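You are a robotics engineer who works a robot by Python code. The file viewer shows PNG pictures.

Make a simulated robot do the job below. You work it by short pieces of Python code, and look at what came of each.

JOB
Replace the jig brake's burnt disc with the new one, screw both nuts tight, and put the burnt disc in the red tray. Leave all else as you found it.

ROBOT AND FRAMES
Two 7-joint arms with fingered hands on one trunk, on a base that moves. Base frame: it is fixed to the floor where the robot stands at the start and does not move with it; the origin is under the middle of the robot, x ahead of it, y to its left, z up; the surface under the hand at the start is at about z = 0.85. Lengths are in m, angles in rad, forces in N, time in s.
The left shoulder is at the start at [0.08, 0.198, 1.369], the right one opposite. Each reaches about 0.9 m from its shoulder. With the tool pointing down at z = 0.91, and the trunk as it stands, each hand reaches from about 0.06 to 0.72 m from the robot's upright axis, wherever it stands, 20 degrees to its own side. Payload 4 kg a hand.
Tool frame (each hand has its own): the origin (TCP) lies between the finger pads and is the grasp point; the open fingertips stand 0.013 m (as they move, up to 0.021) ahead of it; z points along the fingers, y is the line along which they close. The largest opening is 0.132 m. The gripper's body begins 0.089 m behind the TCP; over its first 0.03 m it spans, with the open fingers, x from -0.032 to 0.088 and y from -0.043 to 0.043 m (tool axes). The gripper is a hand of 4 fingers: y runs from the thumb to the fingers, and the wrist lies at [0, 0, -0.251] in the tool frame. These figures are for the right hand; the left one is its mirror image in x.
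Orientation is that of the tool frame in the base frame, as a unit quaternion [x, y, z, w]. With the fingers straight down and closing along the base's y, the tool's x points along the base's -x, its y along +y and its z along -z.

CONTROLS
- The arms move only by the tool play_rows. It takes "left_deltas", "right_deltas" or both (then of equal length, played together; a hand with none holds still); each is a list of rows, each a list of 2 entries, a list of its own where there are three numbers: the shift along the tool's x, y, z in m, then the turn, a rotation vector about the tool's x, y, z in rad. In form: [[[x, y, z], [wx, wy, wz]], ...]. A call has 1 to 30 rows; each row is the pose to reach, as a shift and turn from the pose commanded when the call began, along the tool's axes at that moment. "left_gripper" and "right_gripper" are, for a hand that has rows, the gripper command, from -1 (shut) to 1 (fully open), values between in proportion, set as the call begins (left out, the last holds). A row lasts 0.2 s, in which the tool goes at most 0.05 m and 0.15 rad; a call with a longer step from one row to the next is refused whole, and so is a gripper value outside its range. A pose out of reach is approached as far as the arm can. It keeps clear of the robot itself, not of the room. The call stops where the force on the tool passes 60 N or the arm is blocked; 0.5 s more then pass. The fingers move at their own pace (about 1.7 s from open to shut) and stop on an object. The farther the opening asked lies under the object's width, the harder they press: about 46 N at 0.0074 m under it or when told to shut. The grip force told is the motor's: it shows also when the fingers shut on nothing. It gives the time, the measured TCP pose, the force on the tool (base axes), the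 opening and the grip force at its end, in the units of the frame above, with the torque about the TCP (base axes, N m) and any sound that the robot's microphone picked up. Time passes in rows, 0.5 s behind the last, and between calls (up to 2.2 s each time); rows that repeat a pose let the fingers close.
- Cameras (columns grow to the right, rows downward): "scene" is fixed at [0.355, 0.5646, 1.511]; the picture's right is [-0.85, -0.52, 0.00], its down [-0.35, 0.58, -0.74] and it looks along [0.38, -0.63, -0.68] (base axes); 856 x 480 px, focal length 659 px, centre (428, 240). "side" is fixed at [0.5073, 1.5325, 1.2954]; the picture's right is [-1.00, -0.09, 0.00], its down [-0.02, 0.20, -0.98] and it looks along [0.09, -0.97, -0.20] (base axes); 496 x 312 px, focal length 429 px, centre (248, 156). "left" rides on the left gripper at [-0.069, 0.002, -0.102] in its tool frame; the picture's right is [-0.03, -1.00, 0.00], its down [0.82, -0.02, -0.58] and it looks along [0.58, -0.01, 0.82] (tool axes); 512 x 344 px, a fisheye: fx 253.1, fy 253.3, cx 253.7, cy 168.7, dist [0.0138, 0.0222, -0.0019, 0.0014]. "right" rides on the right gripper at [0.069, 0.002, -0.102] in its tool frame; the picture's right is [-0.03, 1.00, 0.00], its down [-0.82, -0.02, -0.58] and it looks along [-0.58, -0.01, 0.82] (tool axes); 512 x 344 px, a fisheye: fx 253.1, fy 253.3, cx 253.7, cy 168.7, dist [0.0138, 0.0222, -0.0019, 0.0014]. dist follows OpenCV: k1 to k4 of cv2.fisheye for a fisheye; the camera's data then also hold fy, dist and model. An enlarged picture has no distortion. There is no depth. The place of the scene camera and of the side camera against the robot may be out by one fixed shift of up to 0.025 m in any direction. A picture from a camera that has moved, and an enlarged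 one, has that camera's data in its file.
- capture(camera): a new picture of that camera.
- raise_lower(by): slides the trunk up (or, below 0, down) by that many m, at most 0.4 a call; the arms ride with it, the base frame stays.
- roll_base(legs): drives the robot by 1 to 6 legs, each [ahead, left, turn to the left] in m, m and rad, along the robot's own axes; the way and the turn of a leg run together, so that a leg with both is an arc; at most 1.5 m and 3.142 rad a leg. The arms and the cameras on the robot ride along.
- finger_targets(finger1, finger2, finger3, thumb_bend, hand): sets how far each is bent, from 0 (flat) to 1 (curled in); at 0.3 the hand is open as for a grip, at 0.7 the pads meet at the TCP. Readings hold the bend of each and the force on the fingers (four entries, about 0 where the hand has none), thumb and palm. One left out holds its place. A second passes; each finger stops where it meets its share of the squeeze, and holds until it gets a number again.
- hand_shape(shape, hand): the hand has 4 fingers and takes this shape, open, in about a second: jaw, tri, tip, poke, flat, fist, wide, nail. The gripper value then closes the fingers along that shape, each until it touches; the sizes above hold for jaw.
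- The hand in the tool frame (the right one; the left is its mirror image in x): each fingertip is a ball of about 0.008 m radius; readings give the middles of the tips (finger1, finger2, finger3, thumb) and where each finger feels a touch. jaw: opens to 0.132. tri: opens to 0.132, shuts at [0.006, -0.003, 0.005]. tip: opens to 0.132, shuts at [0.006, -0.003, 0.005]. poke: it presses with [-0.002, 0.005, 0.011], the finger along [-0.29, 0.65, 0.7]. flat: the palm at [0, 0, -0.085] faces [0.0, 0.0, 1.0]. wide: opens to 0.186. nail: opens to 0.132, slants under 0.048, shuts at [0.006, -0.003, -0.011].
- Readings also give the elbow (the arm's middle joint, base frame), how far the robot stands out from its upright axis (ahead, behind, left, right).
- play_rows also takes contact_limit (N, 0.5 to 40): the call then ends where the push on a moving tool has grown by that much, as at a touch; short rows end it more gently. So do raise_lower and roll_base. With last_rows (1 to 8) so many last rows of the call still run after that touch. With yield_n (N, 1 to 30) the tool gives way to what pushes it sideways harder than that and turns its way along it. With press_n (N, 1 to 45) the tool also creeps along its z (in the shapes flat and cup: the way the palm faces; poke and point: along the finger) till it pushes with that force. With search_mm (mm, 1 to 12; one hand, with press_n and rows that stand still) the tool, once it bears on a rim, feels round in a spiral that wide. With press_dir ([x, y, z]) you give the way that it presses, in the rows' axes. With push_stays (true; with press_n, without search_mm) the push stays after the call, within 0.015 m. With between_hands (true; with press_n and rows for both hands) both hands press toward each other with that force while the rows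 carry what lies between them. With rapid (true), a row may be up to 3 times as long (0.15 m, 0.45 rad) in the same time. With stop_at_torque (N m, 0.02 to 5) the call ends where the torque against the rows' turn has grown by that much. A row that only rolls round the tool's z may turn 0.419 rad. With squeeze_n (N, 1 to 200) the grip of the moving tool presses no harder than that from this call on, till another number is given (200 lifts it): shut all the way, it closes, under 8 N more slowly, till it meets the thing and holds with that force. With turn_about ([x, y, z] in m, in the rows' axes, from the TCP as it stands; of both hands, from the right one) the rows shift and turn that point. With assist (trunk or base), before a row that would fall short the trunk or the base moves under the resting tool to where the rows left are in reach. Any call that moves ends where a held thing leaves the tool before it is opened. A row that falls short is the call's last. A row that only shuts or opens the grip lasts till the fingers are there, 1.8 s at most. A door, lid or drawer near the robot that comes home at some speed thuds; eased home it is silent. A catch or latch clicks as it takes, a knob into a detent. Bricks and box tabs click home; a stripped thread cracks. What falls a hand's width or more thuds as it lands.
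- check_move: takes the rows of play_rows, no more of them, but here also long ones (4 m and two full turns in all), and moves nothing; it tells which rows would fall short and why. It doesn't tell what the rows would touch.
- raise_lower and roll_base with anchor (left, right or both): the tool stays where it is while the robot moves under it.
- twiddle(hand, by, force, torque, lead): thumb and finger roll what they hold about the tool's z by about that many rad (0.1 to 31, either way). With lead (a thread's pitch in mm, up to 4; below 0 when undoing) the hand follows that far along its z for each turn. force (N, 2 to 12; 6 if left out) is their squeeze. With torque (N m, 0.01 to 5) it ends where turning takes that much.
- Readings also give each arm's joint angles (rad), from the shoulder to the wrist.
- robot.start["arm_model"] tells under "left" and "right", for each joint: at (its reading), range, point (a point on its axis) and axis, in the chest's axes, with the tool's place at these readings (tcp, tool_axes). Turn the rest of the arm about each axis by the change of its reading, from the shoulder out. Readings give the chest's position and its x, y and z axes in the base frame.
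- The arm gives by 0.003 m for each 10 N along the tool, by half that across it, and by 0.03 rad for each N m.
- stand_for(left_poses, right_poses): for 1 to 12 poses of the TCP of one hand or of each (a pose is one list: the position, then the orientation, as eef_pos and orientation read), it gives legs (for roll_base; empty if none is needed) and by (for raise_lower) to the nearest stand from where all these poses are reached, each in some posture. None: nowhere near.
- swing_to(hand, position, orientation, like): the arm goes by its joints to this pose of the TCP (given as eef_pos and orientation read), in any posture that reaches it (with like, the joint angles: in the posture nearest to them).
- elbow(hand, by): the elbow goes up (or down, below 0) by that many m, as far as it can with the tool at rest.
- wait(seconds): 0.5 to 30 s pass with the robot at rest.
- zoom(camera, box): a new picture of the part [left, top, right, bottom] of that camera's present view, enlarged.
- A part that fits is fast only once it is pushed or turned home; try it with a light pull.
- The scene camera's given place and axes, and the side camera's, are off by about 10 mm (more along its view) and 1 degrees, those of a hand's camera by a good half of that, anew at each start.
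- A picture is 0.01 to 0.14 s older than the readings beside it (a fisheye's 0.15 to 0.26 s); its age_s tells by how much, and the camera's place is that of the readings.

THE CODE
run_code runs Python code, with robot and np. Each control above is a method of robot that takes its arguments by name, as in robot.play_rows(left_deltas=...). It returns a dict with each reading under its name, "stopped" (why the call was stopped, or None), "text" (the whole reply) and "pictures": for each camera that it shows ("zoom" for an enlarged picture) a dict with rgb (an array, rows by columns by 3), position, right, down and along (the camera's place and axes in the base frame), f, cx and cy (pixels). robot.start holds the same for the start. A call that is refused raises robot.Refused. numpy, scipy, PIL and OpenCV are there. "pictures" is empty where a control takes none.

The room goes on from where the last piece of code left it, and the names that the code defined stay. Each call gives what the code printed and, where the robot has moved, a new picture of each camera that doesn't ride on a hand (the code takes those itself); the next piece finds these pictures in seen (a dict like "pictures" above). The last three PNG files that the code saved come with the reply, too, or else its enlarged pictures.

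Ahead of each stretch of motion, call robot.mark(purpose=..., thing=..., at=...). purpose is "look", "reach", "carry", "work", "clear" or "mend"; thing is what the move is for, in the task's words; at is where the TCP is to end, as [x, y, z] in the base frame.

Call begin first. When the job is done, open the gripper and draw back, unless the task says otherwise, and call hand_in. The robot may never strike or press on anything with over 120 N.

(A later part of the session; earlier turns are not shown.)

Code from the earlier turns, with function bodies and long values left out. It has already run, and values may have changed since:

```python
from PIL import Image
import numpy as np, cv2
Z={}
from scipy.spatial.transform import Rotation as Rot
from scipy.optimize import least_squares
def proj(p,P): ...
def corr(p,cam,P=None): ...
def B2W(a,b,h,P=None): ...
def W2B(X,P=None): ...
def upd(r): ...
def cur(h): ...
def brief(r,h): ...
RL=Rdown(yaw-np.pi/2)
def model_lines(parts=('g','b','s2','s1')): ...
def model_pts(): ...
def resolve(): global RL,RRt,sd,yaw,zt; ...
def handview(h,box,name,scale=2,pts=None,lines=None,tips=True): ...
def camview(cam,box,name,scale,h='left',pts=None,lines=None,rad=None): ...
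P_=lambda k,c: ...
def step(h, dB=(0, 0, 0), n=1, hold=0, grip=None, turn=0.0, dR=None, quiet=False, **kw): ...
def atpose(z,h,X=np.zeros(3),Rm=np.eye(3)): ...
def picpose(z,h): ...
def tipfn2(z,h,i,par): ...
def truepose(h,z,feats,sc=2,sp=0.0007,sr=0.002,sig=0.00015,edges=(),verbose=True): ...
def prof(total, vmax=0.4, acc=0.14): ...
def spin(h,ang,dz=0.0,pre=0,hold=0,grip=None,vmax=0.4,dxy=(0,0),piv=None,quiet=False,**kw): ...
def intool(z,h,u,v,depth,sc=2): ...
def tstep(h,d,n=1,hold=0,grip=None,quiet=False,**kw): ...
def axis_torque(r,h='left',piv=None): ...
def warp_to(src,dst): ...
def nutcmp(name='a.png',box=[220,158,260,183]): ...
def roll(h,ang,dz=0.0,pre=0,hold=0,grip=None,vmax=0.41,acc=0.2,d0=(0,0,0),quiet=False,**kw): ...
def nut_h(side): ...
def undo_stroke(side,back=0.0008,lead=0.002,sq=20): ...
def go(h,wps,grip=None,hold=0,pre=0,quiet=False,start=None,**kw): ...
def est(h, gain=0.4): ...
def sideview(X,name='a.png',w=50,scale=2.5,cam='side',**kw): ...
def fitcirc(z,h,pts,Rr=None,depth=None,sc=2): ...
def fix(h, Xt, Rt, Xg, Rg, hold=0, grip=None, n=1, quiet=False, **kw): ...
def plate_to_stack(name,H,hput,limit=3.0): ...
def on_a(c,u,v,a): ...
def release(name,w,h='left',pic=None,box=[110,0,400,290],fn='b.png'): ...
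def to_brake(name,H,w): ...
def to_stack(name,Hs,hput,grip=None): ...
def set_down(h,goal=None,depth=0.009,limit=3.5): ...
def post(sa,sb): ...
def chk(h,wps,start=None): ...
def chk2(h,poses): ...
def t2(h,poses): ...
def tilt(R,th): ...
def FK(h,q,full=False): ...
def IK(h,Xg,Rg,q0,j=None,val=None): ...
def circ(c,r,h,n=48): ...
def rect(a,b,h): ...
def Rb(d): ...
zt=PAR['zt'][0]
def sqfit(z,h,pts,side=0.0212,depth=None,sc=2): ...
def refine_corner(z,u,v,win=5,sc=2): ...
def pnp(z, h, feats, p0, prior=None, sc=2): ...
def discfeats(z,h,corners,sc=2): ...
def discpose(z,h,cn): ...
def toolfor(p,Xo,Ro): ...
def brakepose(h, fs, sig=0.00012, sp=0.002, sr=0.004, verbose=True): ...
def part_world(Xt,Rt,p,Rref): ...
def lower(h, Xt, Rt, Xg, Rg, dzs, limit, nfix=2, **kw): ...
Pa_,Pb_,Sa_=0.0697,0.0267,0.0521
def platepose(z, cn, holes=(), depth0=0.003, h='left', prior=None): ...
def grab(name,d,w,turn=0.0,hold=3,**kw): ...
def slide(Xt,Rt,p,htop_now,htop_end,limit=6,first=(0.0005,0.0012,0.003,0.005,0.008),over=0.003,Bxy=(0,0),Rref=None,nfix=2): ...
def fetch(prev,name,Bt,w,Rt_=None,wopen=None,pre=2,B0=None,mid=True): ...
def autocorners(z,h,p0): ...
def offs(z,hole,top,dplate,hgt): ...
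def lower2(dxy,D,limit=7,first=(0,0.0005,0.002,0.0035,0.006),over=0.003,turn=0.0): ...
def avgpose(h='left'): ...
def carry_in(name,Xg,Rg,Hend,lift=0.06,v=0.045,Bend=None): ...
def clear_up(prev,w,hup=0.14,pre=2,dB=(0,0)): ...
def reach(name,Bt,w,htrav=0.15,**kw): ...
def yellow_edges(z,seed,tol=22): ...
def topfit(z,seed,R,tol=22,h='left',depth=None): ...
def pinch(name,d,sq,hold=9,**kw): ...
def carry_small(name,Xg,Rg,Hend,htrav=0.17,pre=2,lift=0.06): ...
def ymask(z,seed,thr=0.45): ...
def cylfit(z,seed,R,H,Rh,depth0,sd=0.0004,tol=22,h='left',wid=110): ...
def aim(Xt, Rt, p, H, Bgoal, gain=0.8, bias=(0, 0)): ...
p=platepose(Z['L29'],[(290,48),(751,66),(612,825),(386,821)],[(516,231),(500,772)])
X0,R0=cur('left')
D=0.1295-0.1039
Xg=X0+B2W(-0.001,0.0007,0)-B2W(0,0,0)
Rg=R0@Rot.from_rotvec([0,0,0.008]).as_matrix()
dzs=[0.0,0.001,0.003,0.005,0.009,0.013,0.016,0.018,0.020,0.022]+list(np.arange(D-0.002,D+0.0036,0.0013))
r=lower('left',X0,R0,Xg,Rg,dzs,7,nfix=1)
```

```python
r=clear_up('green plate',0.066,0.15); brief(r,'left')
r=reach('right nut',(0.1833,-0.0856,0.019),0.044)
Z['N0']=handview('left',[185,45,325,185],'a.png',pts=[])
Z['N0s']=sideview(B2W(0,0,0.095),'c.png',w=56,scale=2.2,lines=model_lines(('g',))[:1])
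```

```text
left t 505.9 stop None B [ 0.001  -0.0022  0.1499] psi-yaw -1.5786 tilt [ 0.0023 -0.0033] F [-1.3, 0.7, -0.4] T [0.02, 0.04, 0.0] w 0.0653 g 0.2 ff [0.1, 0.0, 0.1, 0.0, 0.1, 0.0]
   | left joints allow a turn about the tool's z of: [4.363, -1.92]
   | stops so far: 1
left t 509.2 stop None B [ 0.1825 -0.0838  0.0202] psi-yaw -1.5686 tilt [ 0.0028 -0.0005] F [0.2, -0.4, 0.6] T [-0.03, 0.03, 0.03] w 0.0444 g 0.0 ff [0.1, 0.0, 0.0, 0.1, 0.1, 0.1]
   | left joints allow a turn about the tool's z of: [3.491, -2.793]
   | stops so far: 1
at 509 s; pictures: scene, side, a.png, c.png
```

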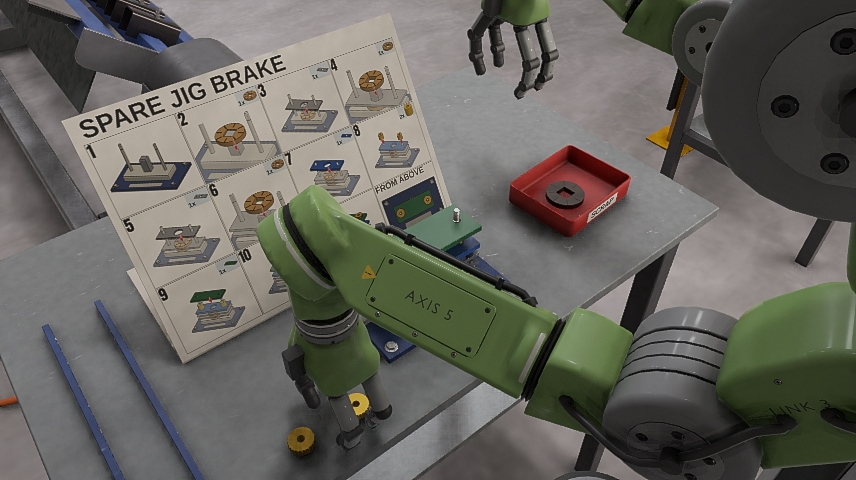

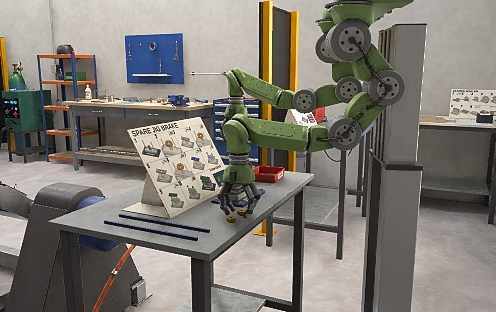

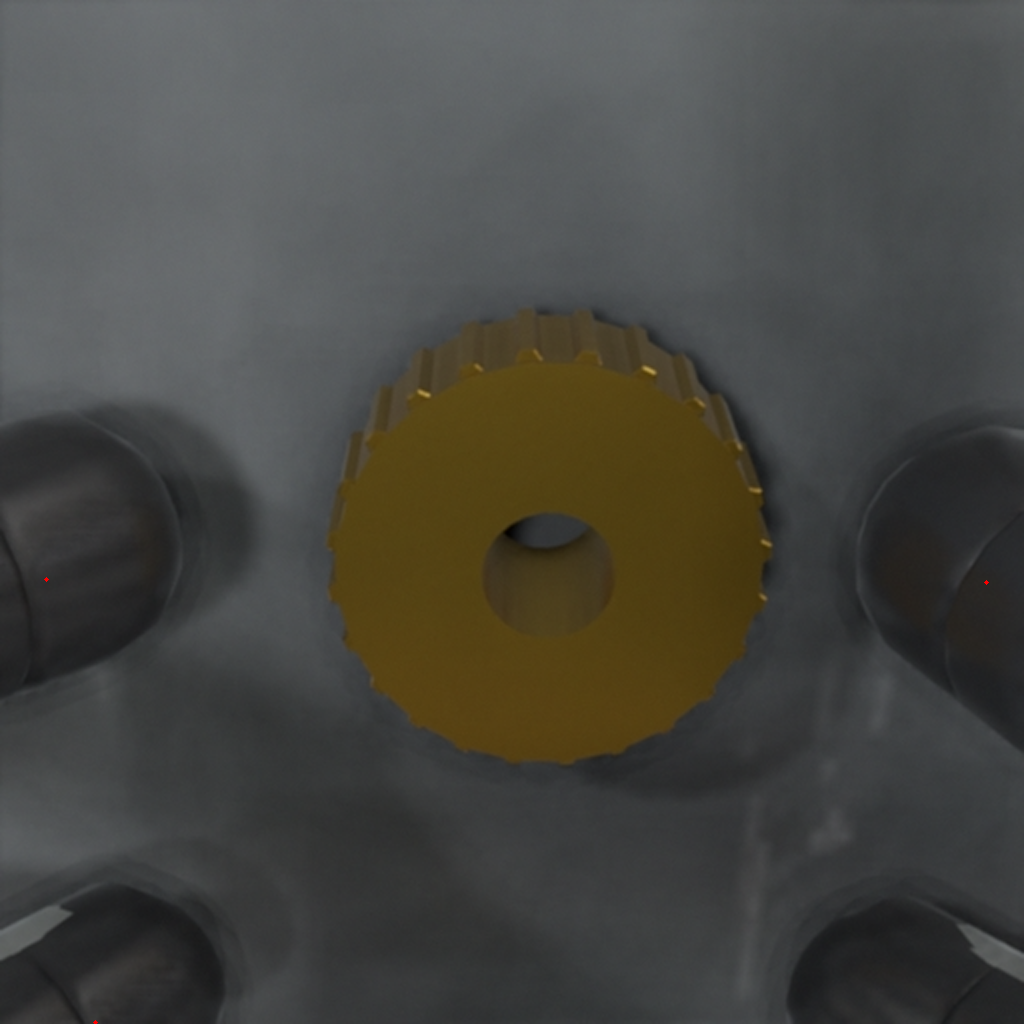

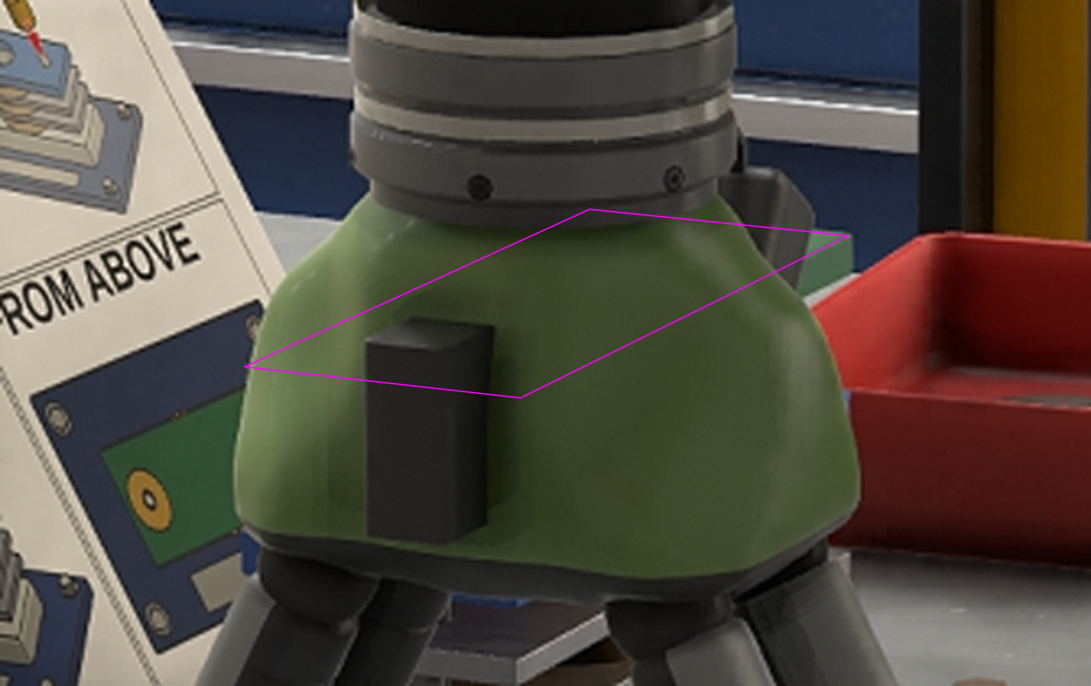

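```python
z=Z['N0']; a,res=fitcirc(z,'left',[(333,570),(765,570),(556,363),(540,760),(395,425),(716,425),(398,703),(694,708)],Rr=0.0137); print(a,res)
b,res=fitcirc(z,'left',[(483,578),(615,575),(549,513),(549,637)],depth=a[2]); print(b,res)
Image.fromarray(Z['nutL_put']['rgb']).resize((1024,1024)).save('a.png')
Image.fromarray(Z['l24']['rgb']).resize((1024,1024)).save('b.png')
```

```text
[-0.0173 -0.0017  0.0032] 0.00020396814033236087
[-0.0172 -0.0016  0.0042] 1.8749501606935004e-05
at 509 s; pictures: a.png, b.png
```

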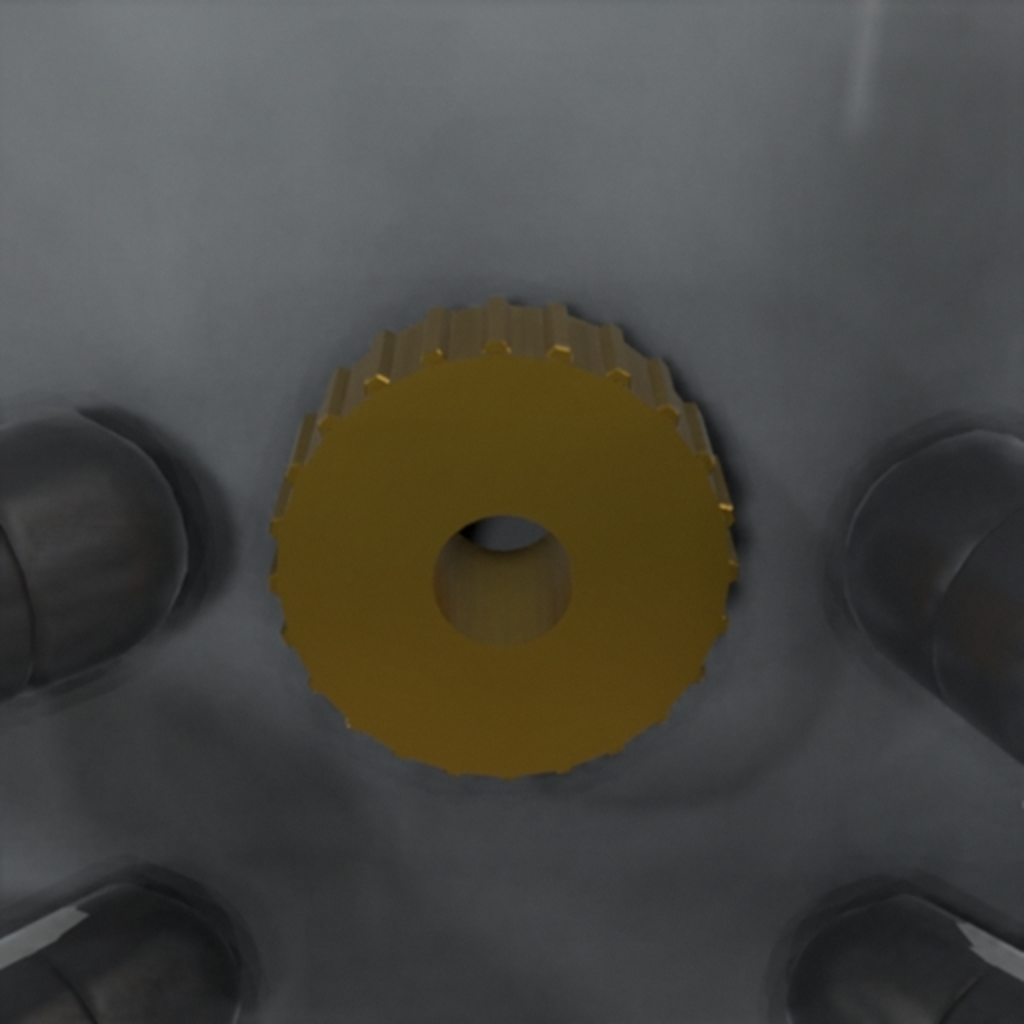

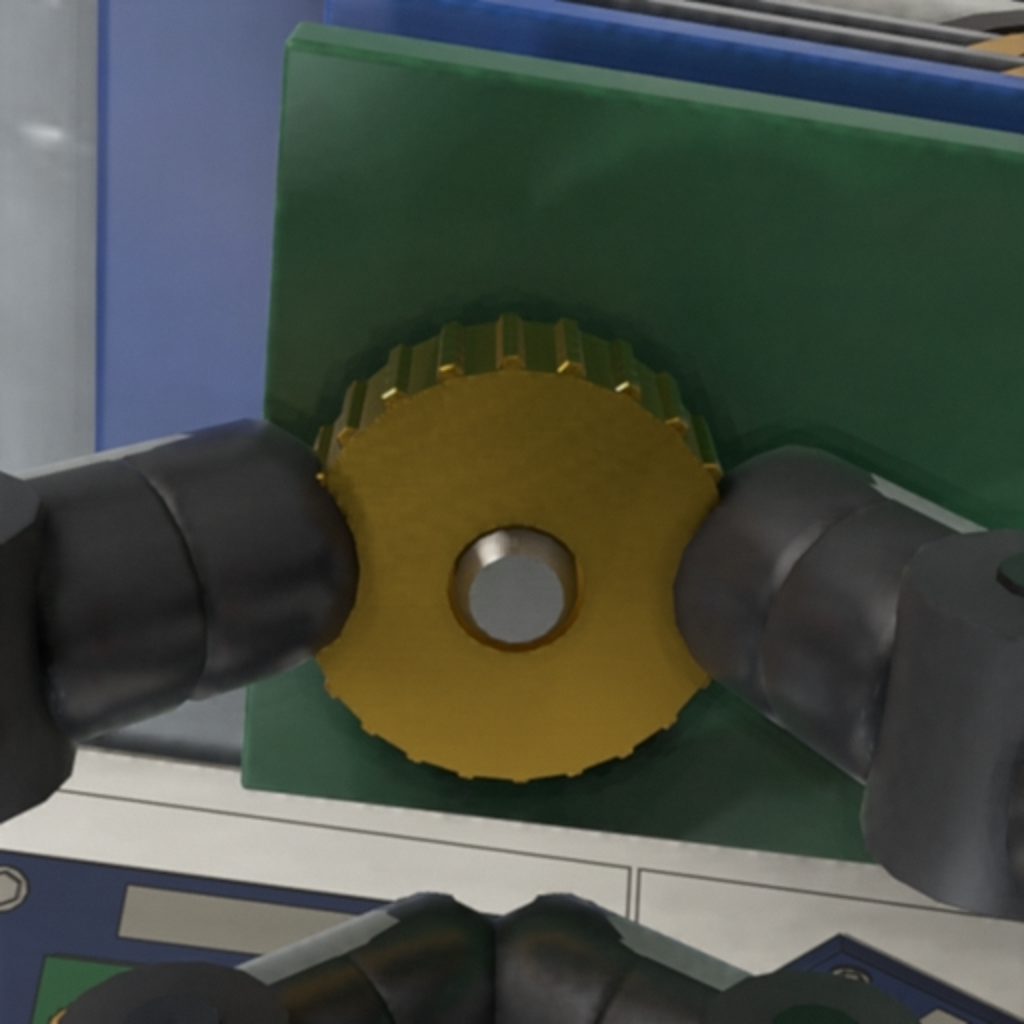

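```python
T=intool(Z['N0'],'left',549,575,0.0042); G=intool(Z['N0'],'left',516,583,0.0007); print(T,G)
r=pinch('right nut',T-G,9,hold=9)
Z['N1']=handview('left',[185,45,325,185],'a.png',pts=[])
```

```text
[-0.0168 -0.0017  0.0042] [-0.0178  0.0005  0.0007]
left t 511.7 stop None B [ 0.183  -0.0881  0.0175] psi-yaw -1.5686 tilt [ 0.0028 -0.0005] F [-0.3, 0.1, 1.1] T [0.01, 0.03, -0.01] w 0.0161 g 8.7 ff [3.0, 0.0, 0.0, 0.0, 3.0, 0.1]
   | left_touch: [[-0.018, 0.013, 0.0047], -, -, [-0.0186, -0.0127, 0.0038]]
   | left joints allow a turn about the tool's z of: [3.491, -2.793]
   | stops so far: 1
at 512 s; pictures: scene, side, a.png
```

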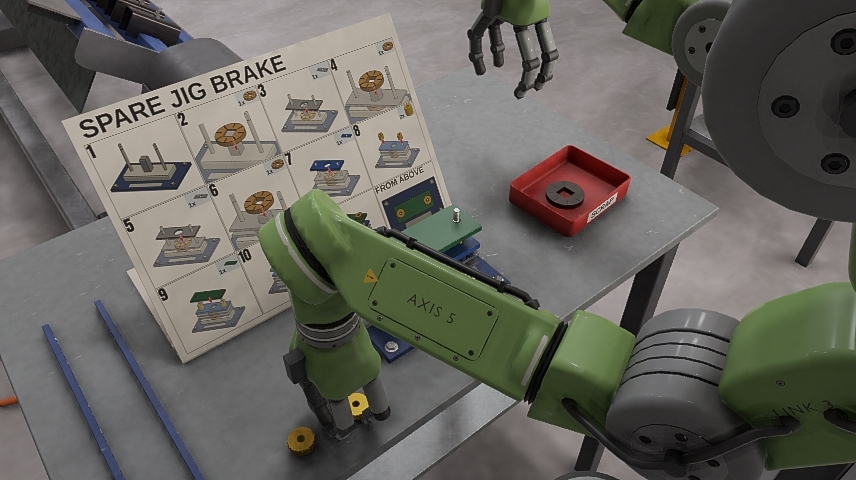

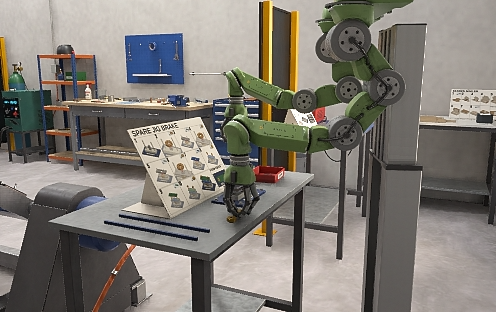

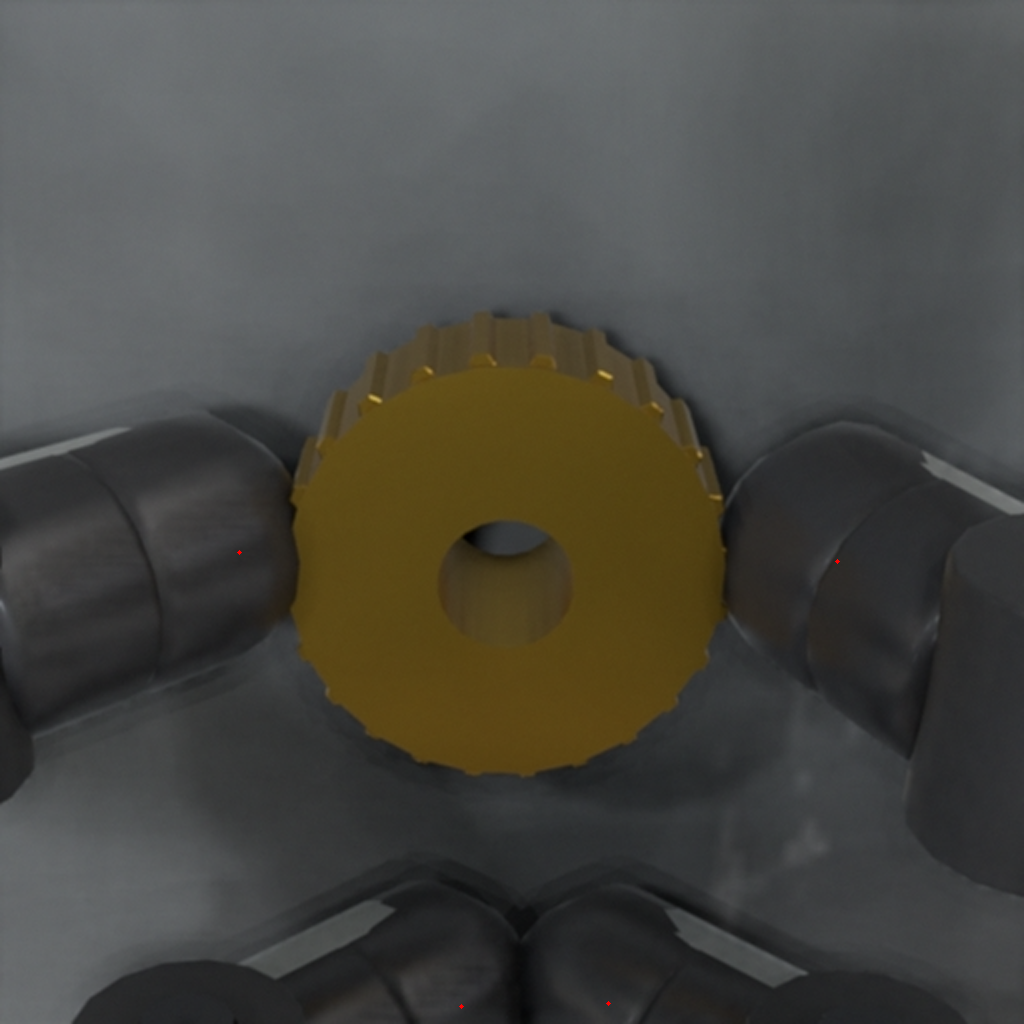

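```python
def Rz(a): return Rot.from_rotvec([0,0,a]).as_matrix()
q=intool(Z['N1'],'left',506,583,0.0022); print(q)
Rg=RL@Rz(-1.68); Xg=B2W(-Sa_,0,0.1203+0.015+0.0045)-Rg@q
def carry_nut(name,Xg,Rg,Bm,htrav=0.165,pre=2):
    X0,R0=avgpose(); Xu=Xg.copy(); Xu[2]=zt+htrav; Xe=Xg.copy(); Xe[2]=zt+0.125
    robot.mark(purpose='carry',thing=name,at=list(map(float,Xe)))
    tot=Rot.from_matrix(R0.T@Rg).as_rotvec()
    f=lambda t:R0@Rot.from_rotvec(tot*t).as_matrix()
    return go('left',[(X0+[0,0,0.05],f(0.1),0.016,0.03),(B2W(*Bm,htrav-0.005),f(0.55),0.04,0.04),(Xu,Rg,0.03,0.014),(Xg,Rg,0.012,0)],hold=3,pre=pre,start=(X0,R0))
r=carry_nut('right nut',Xg,Rg,(0.12,-0.065))
Z['N2']=handview('left',[185,45,325,185],'a.png',pts=model_pts(),tips=False)
Z['N2w']=handview('left',[84,0,428,344],'b.png',pts=model_pts(),tips=False,lines=model_lines(('g',))[:1])
Z['N2s']=sideview(B2W(-Sa_,0,0.125),'c.png',w=30,scale=2.2)
```

```text
[-0.0171  0.0011  0.0022]
left t 516.8 stop None B [-0.0533 -0.0148  0.1412] psi-yaw 0.112 tilt [-0.0037  0.0024] F [-0.2, -0.8, -0.7] T [-0.01, 0.02, 0.0] w 0.0148 g 9.3 ff [7.1, 0.0, 0.1, 0.0, 7.2, 0.0]
   | left_touch: [[-0.0174, 0.0134, 0.0052], -, -, [-0.0194, -0.0122, 0.0042]]
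   | left joints allow a turn about the tool's z of: [6.283, 0.0]
   | stops so far: 1
at 517 s; pictures: scene, side, a.png, b.png, c.png
```

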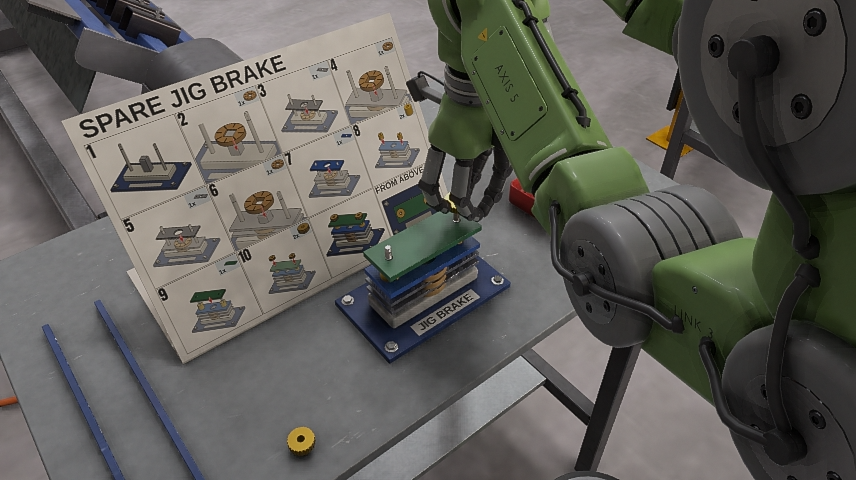

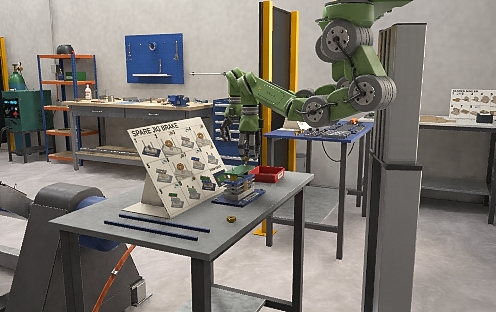

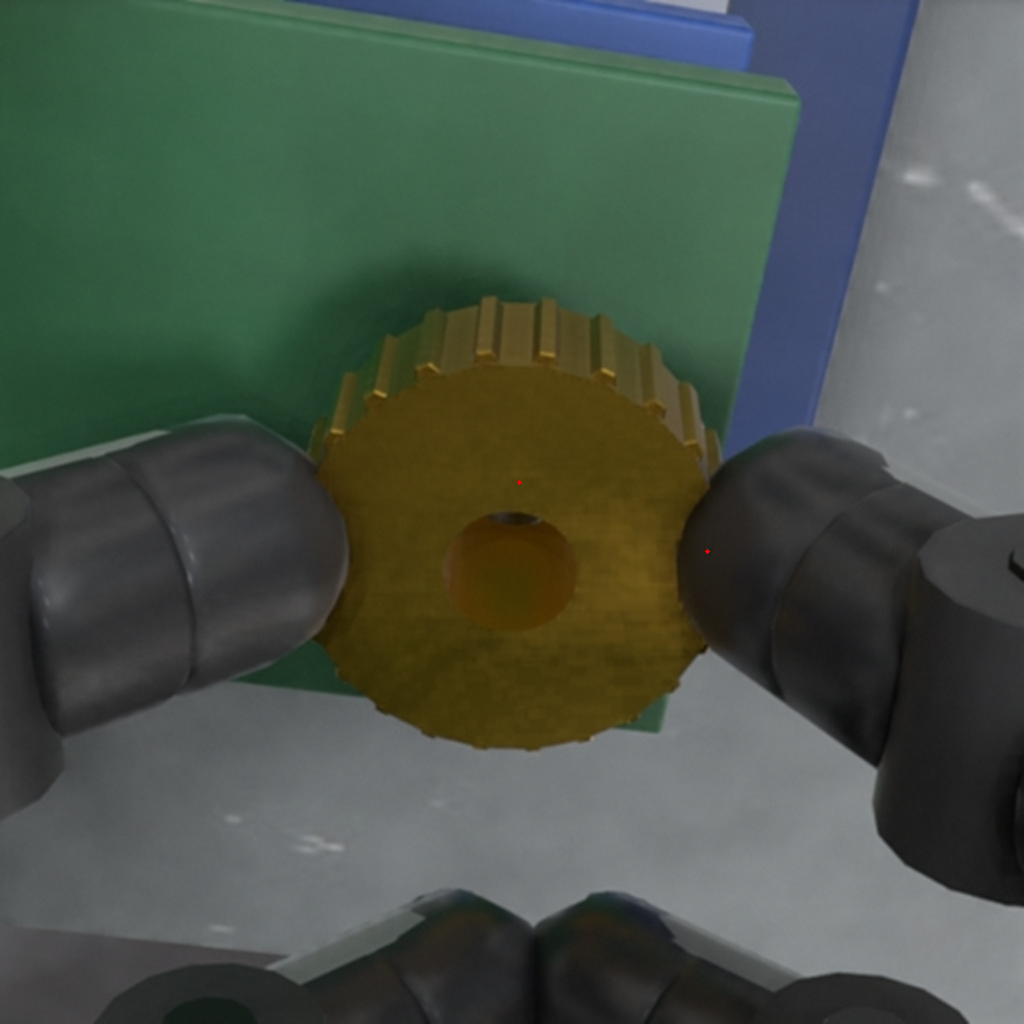

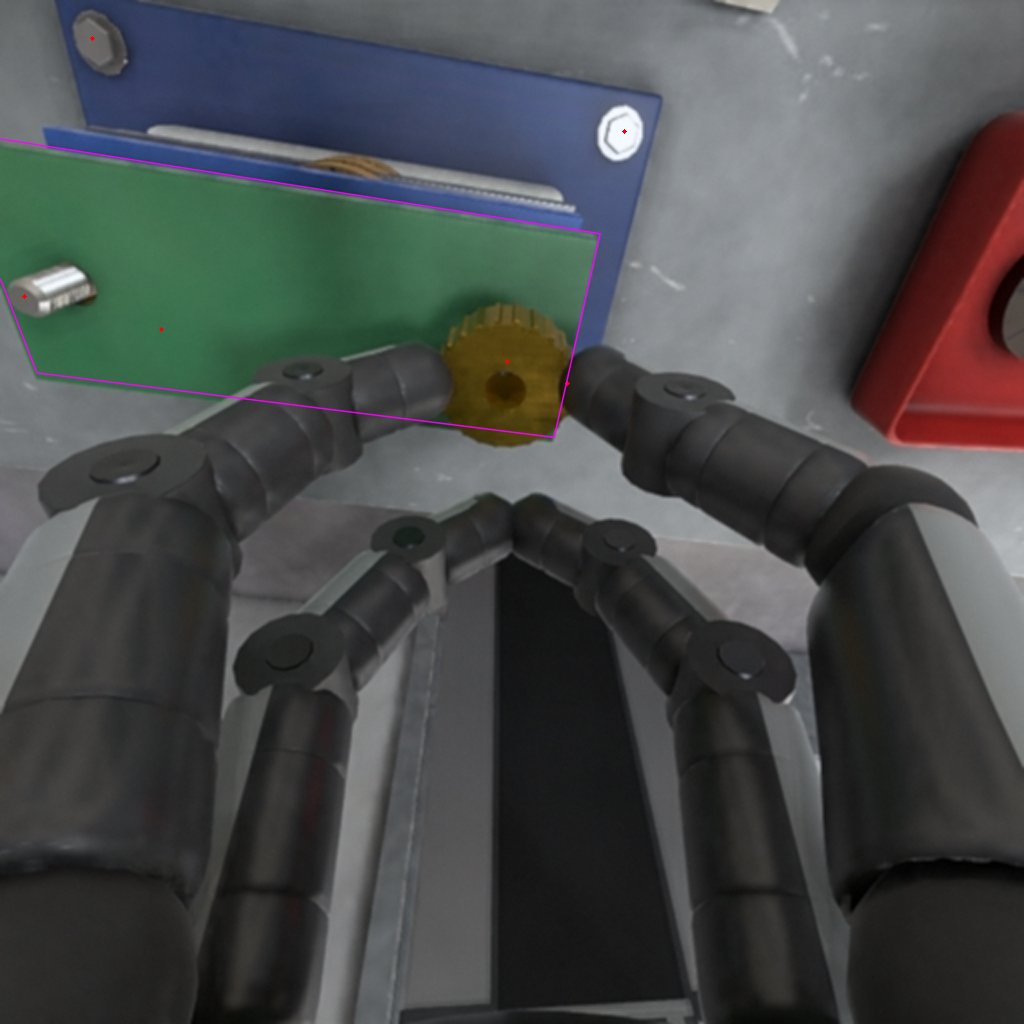

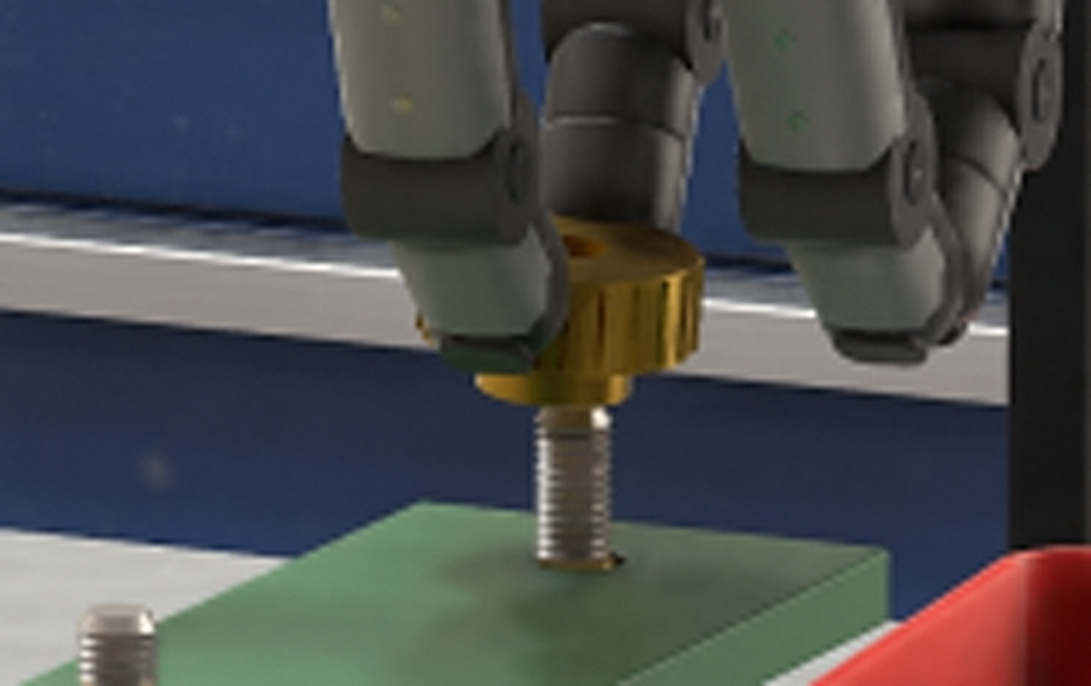

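```python
def nutfit(z,u,vs,dims=None,fixed=None):
    # vs: top near edge, top far edge, head-bottom near edge, bore near, bore far, bore-bottom far (picture rows at column u)
    c=atpose(z,'left')
    def pts(p,d):
        R,Rh,Hh,H=d; Rm=Rot.from_rotvec([0,p[2],0]).as_matrix(); C=np.array([p[0],0,p[1]])
        return [C+Rm@np.array(e) for e in [(-R,0,0),(R,0,0),(-R,0,Hh),(-Rh,0,0),(Rh,0,0),(Rh,0,H)]]
    def res(p,d): return np.array([proj(c,P+[0,0.0007,0])[0,1]*2-v for P,v in zip(pts(p,d),vs) if v is not None])
    if dims is None:
        s=least_squares(lambda x:res([x[0],fixed[0],fixed[1]],x[1:]),[-0.017,0.0137,0.0042,0.01,0.015],x_scale=0.001); print('dims',s.x,s.fun.round(1)); return s.x[1:]
    s=least_squares(lambda p:res(p,dims),[-0.017,0.003,0],x_scale=0.001); print('nut',s.x,s.fun.round(1)); return s.x
ND=nutfit(Z['N1'],506,[366,772,319,520,646,556],fixed=(0.0022,0.0))
pn=nutfit(Z['N2'],510,[365,748,303,512,631,524],ND)
y=intool(Z['N2'],'left',510,571,pn[1])[1]
pn6=np.array([pn[0],y,pn[1],0.02,pn[2],0]); print(pn6)
w=Z['N2w']
Xt,Rt=brakepose('left',[(w,P_('bolt','FR'),622,132),(w,P_('bolt','FL'),94,41),(w,P_('stud','L'),23,297)],sp=0.001,sr=0.002)
Xo,Ro=part_world(Xt,Rt,pn6,Rt); Bb=W2B(Xo+Ro@[0,0,0.015])-[-Sa_,0,0]; print('bottom',Bb)
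c=corr(Z['N2s'],'side'); print('side px: bottom',proj(c,Xo+Ro@[0,0,0.015])*2.2,'top',proj(c,Xo)*2.2,'stud',proj(c,B2W(-Sa_,0,0.1203))*2.2)
```

```text
dims [-0.017   0.0138  0.0043  0.0095  0.0144] [ 0.1  0.1 -0.  -0.1 -0.1 -0. ]
nut [-0.0171  0.0038 -0.1044] [ 0.3 -0.  -0.4  0.1 -0.3  0.4]
[-0.0171  0.0009  0.0038  0.02   -0.1044  0.    ]
corr [-1.5626 -1.1603  1.3213  3.444  -1.6244  0.9399] res mm [0.1  0.23 0.17]
part B [-0.0521  0.001   0.1386] rot err (tool axes) [ 0.02   -0.1044  0.    ]
bottom [-0.0001  0.0025  0.1237]
side px: bottom [[552.7118 372.6382]] top [[566.0948 231.5058]] stud [[574.7651 407.5595]]
at 517 s; pictures: none, as the robot has not moved
```

```python
def brows(lst,h='left',**kw):
    X0,R0=cur(h); rs=[[list(map(float,R0.T@(B2W(a*1e-3,b*1e-3,-d*1e-3)-B2W(0,0,0)))),[0,0,0]] for a,b,d in lst]
    r=upd(robot.play_rows(**{h+'_deltas':rs},**kw)); brief(r,h); return r
r=brows([(0,-2.7,0.3),(0,-2.7,1.5),(0,-2.7,3),(0,-2.6,4.5),(0,-2.3,6),(0,-1.8,8),(0,-1.4,10),(0,-1.3,12),(0,-1.3,13.5),(0,-1.3,15),(0,-1.3,16.2),(0,-1.3,17.4)],contact_limit=4)
Z['N3']=handview('left',[185,45,325,185],'a.png',pts=model_pts(),tips=False)
Z['N3s']=sideview(B2W(-Sa_,0,0.125),'c.png',w=30,scale=2.2)
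```

```text
left t 519.7 stop stopped in row 12 (left hand): the force on the tool changed by as much as was asked; the commanded pose now lies on the row's line, as far along as the tool got B [-0.055  -0.0166  0.1282] psi-yaw 0.112 tilt [-0.0037  0.0024] F [1.1, 0.8, 1.3] T [0.06, -0.01, 0.03] w 0.0148 g 9.6 ff [8.4, 0.0, 0.0, 0.0, 7.1, 0.0]
   | left_touch: [[-0.0182, 0.0144, 0.0057], -, -, [-0.0186, -0.0118, 0.0042]]
   | left joints allow a turn about the tool's z of: [6.283, -0.175]
   | stops so far: 1
   | stopped in row 12 (left hand): the force on the tool changed by as much as was asked; the commanded pose now lies on the row's line, as far along as the tool got
at 520 s; pictures: scene, side, a.png, c.png
```

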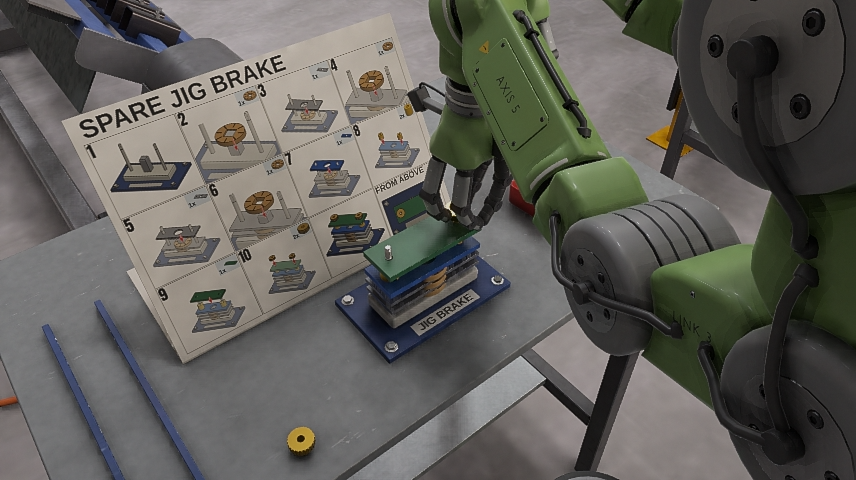

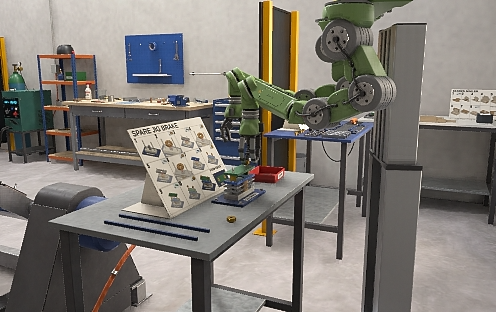

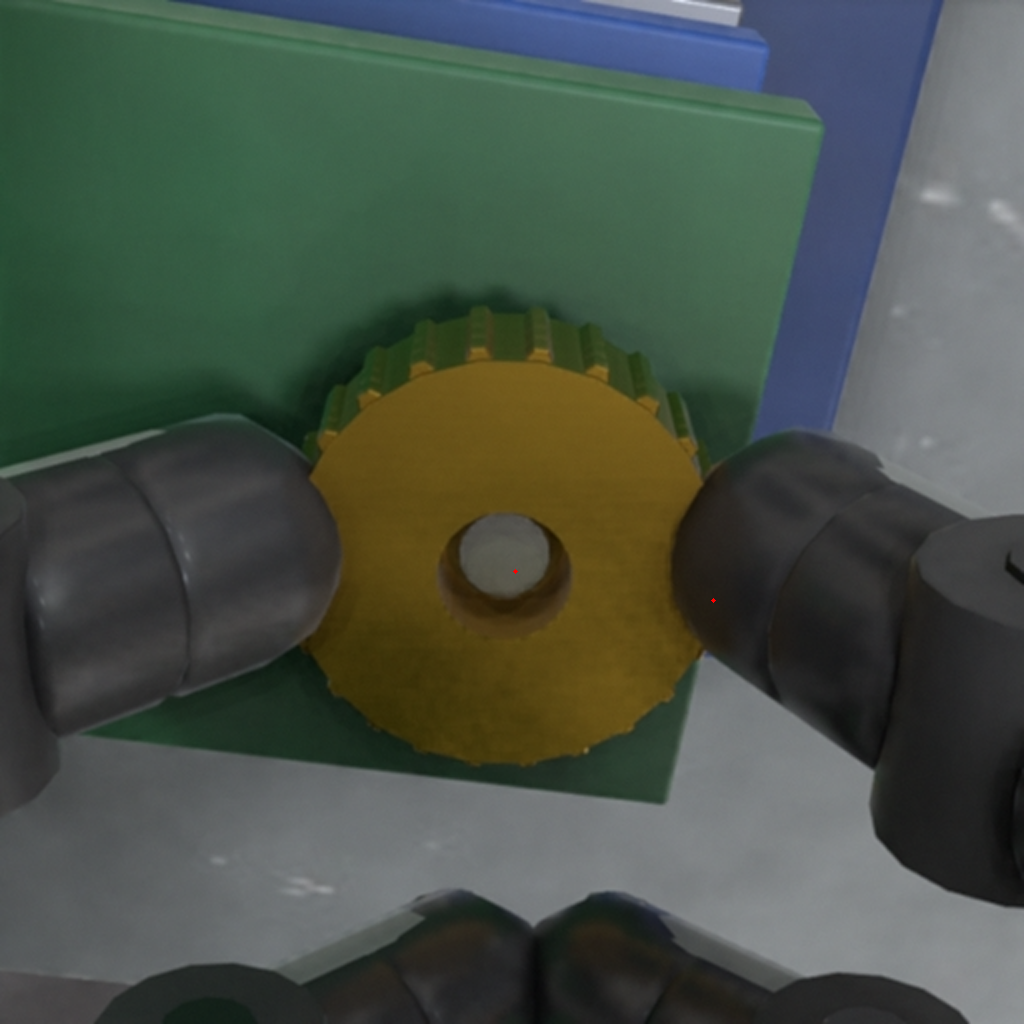

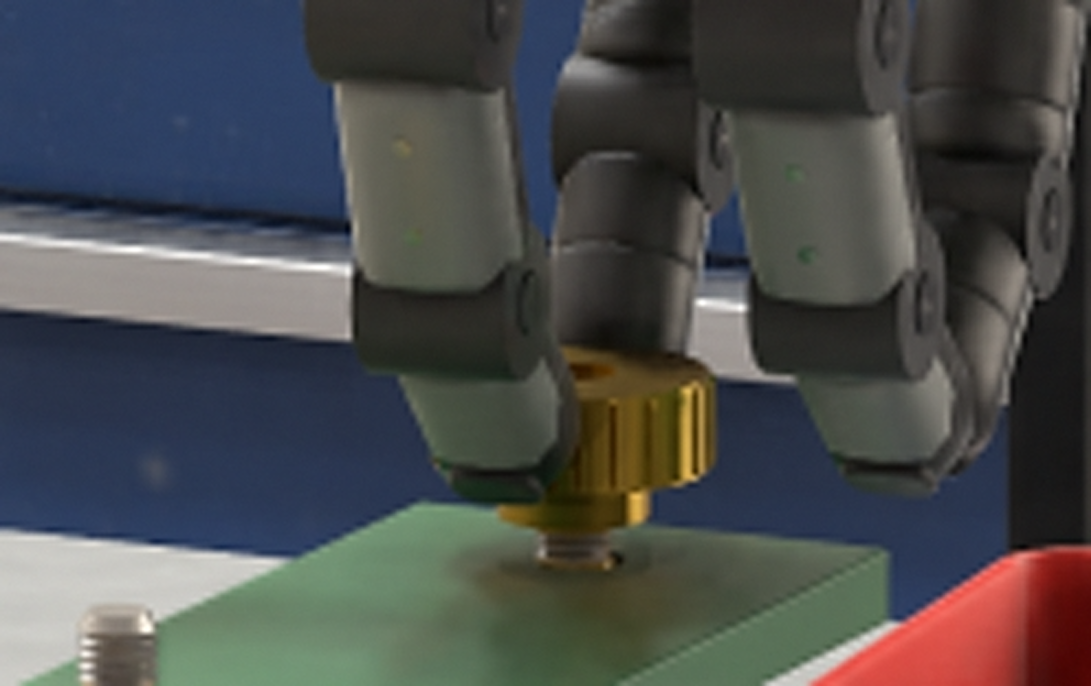

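```python
piv=[-0.0172,0.0010,0.0]
def prof2(total,vmax=0.145,a0=True,a1=True,acc=0.07):
    n=1
    while True:
        i=np.arange(n); v=np.full(n,vmax)
        if a0: v=np.minimum(v,(i+0.8)*acc)
        if a1: v=np.minimum(v,(i[::-1]+0.8)*acc)
        if v.sum()>=abs(total): return np.cumsum(v)/v.sum()*total
        n+=1
def turn(ang,piv,pre=0,hold=0,grip=None,vmax=0.147,dz=0.0,**kw):
    a=prof2(ang,vmax); rs=[[[0,0,0],[0,0,0]]]*pre+[[[0,0,float(dz*t/ang)],[0,0,float(t)]] for t in a]; rs+=[rs[-1]]*hold
    k={'left_deltas':rs}
    if grip is not None: k['left_gripper']=float(grip)
    r=upd(robot.play_rows(**k,turn_about=[float(x) for x in piv],**kw)); brief(r,'left'); axis_torque(r,piv=list(piv)); return r
print('before',nut_h('R')[0])
robot.mark(purpose='work',thing='right nut',at=list(map(float,B2W(-Sa_,0,0.127))))
r=turn(4.15,piv,press_n=2)
Z['N4']=handview('left',[185,45,325,185],'a.png',pts=[],tips=False)
Z['N4s']=sideview(B2W(-Sa_,0,0.125),'c.png',w=30,scale=2.2)
print('after',nut_h('R')[0])
```

```text
before 0.1231252254932893
left t 526.1 stop None B [-0.0645  0.0119  0.1277] psi-yaw 2.2394 tilt [-0.0044  0.0007] F [-2.1, 2.8, 2.0] T [0.04, 0.03, 0.03] w 0.0142 g 9.0 ff [8.6, 0.0, 0.0, 0.0, 7.5, 0.1]
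   | left_touch: [[-0.0184, 0.014, 0.0051], -, -, [-0.0179, -0.0123, 0.004]]
   | left joints allow a turn about the tool's z of: [2.094, -4.363]
   | stops so far: 1
  torque about stud 0.015 F tool [-3.3  1.1 -2. ]
after 0.1231252254932893
at 526 s; pictures: scene, side, a.png, c.png
```

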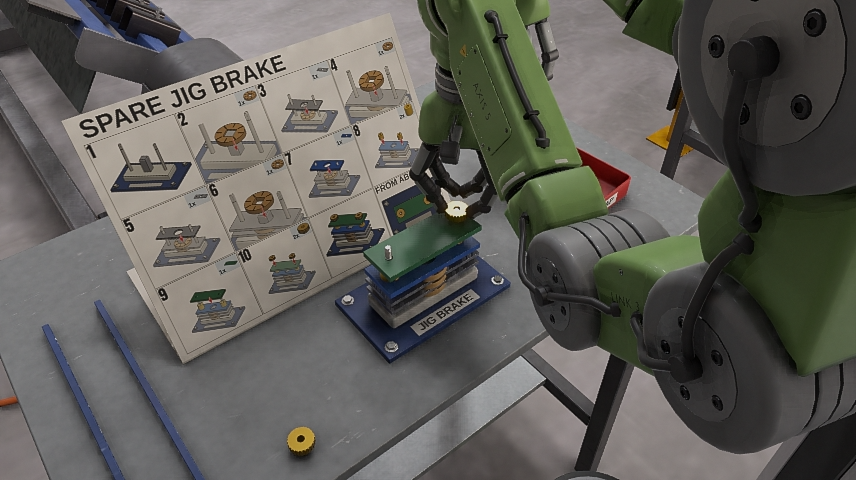

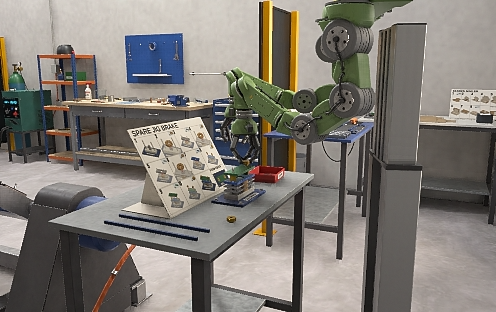

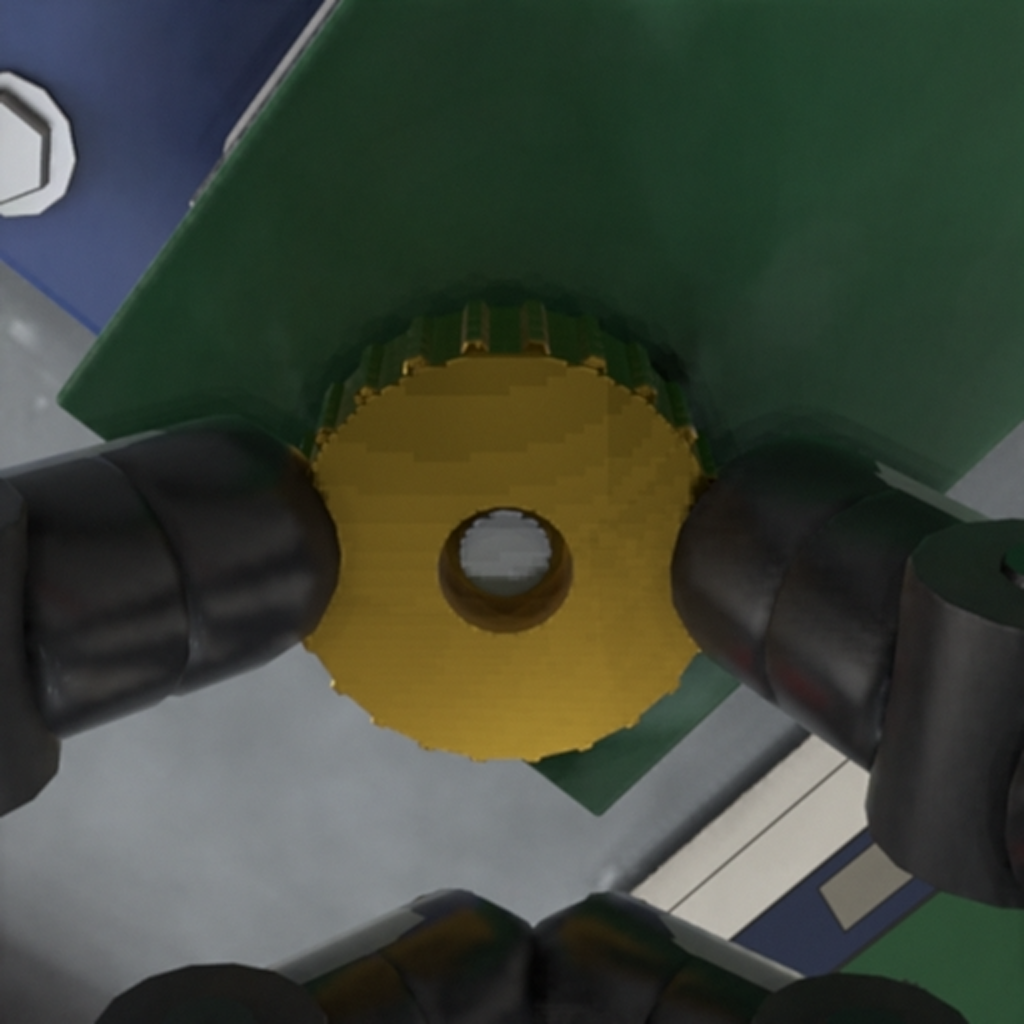

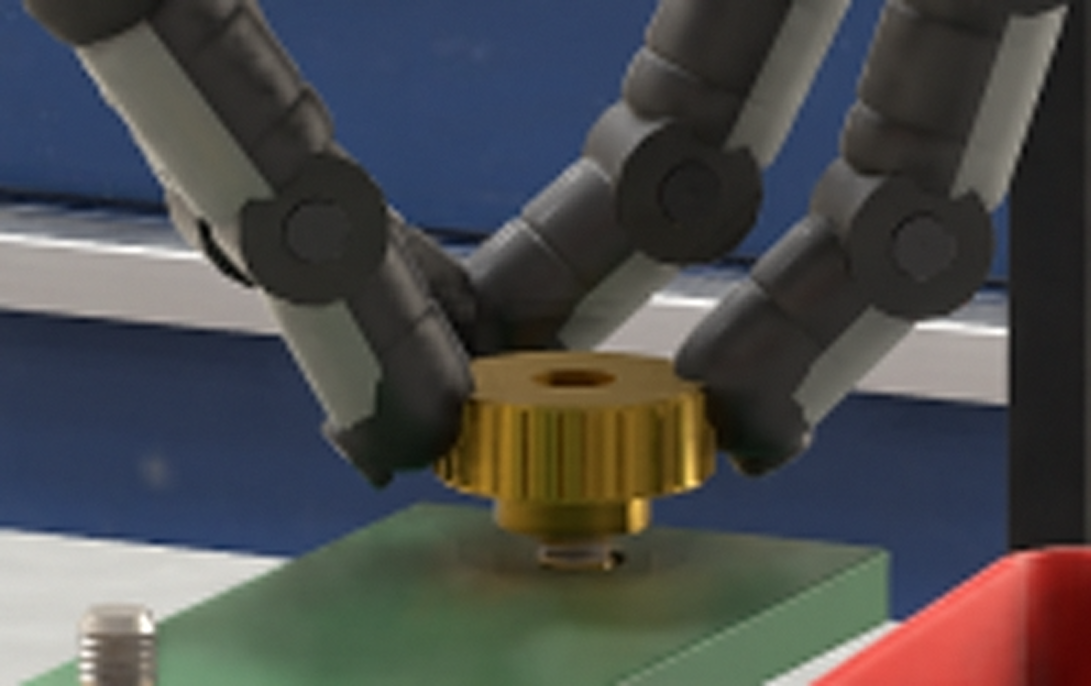

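```python
r=turn(2.0,piv,press_n=1.5)
Z['N5']=handview('left',[185,45,325,185],'a.png',pts=[],tips=False)
Z['N5s']=sideview(B2W(-Sa_,0,0.125),'c.png',w=30,scale=2.2)
print(r['left_joint angles'])
for k in ('l21','l22','l23','l25'): print(k,Z[k]['f'])
ims=[Image.fromarray(Z[k]['rgb']).resize((512,512)) for k in ('l21','l22','l23','l25')]
M=Image.new('RGB',(1024,1024)); [M.paste(im,(512*(i%2),512*(i//2))) for i,im in enumerate(ims)]; M.save('b.png')
```

```text
left t 529.8 stop None B [-0.057  -0.0148  0.1253] psi-yaw 0.2423 tilt [0. 0.] F [-0.7, 1.2, 2.2] T [0.03, -0.03, 0.07] w 0.0142 g 9.1 ff [8.4, 0.1, 0.0, 0.1, 7.0, 0.0]
   | left_touch: [[-0.0197, 0.0138, 0.0053], -, -, [-0.0181, -0.0125, 0.0045]]
   | left joints allow a turn about the tool's z of: [0.0, -6.283]
   | stops so far: 1
  torque about stud 0.05 F tool [ 0.8  1.1 -2.2]
[-0.668, -0.295, 1.018, 1.342, 1.314, -2.882, -2.833]
l21 833.1
l22 833.1
l23 833.1
l25 833.1
at 530 s; pictures: scene, side, a.png, c.png, b.png
```

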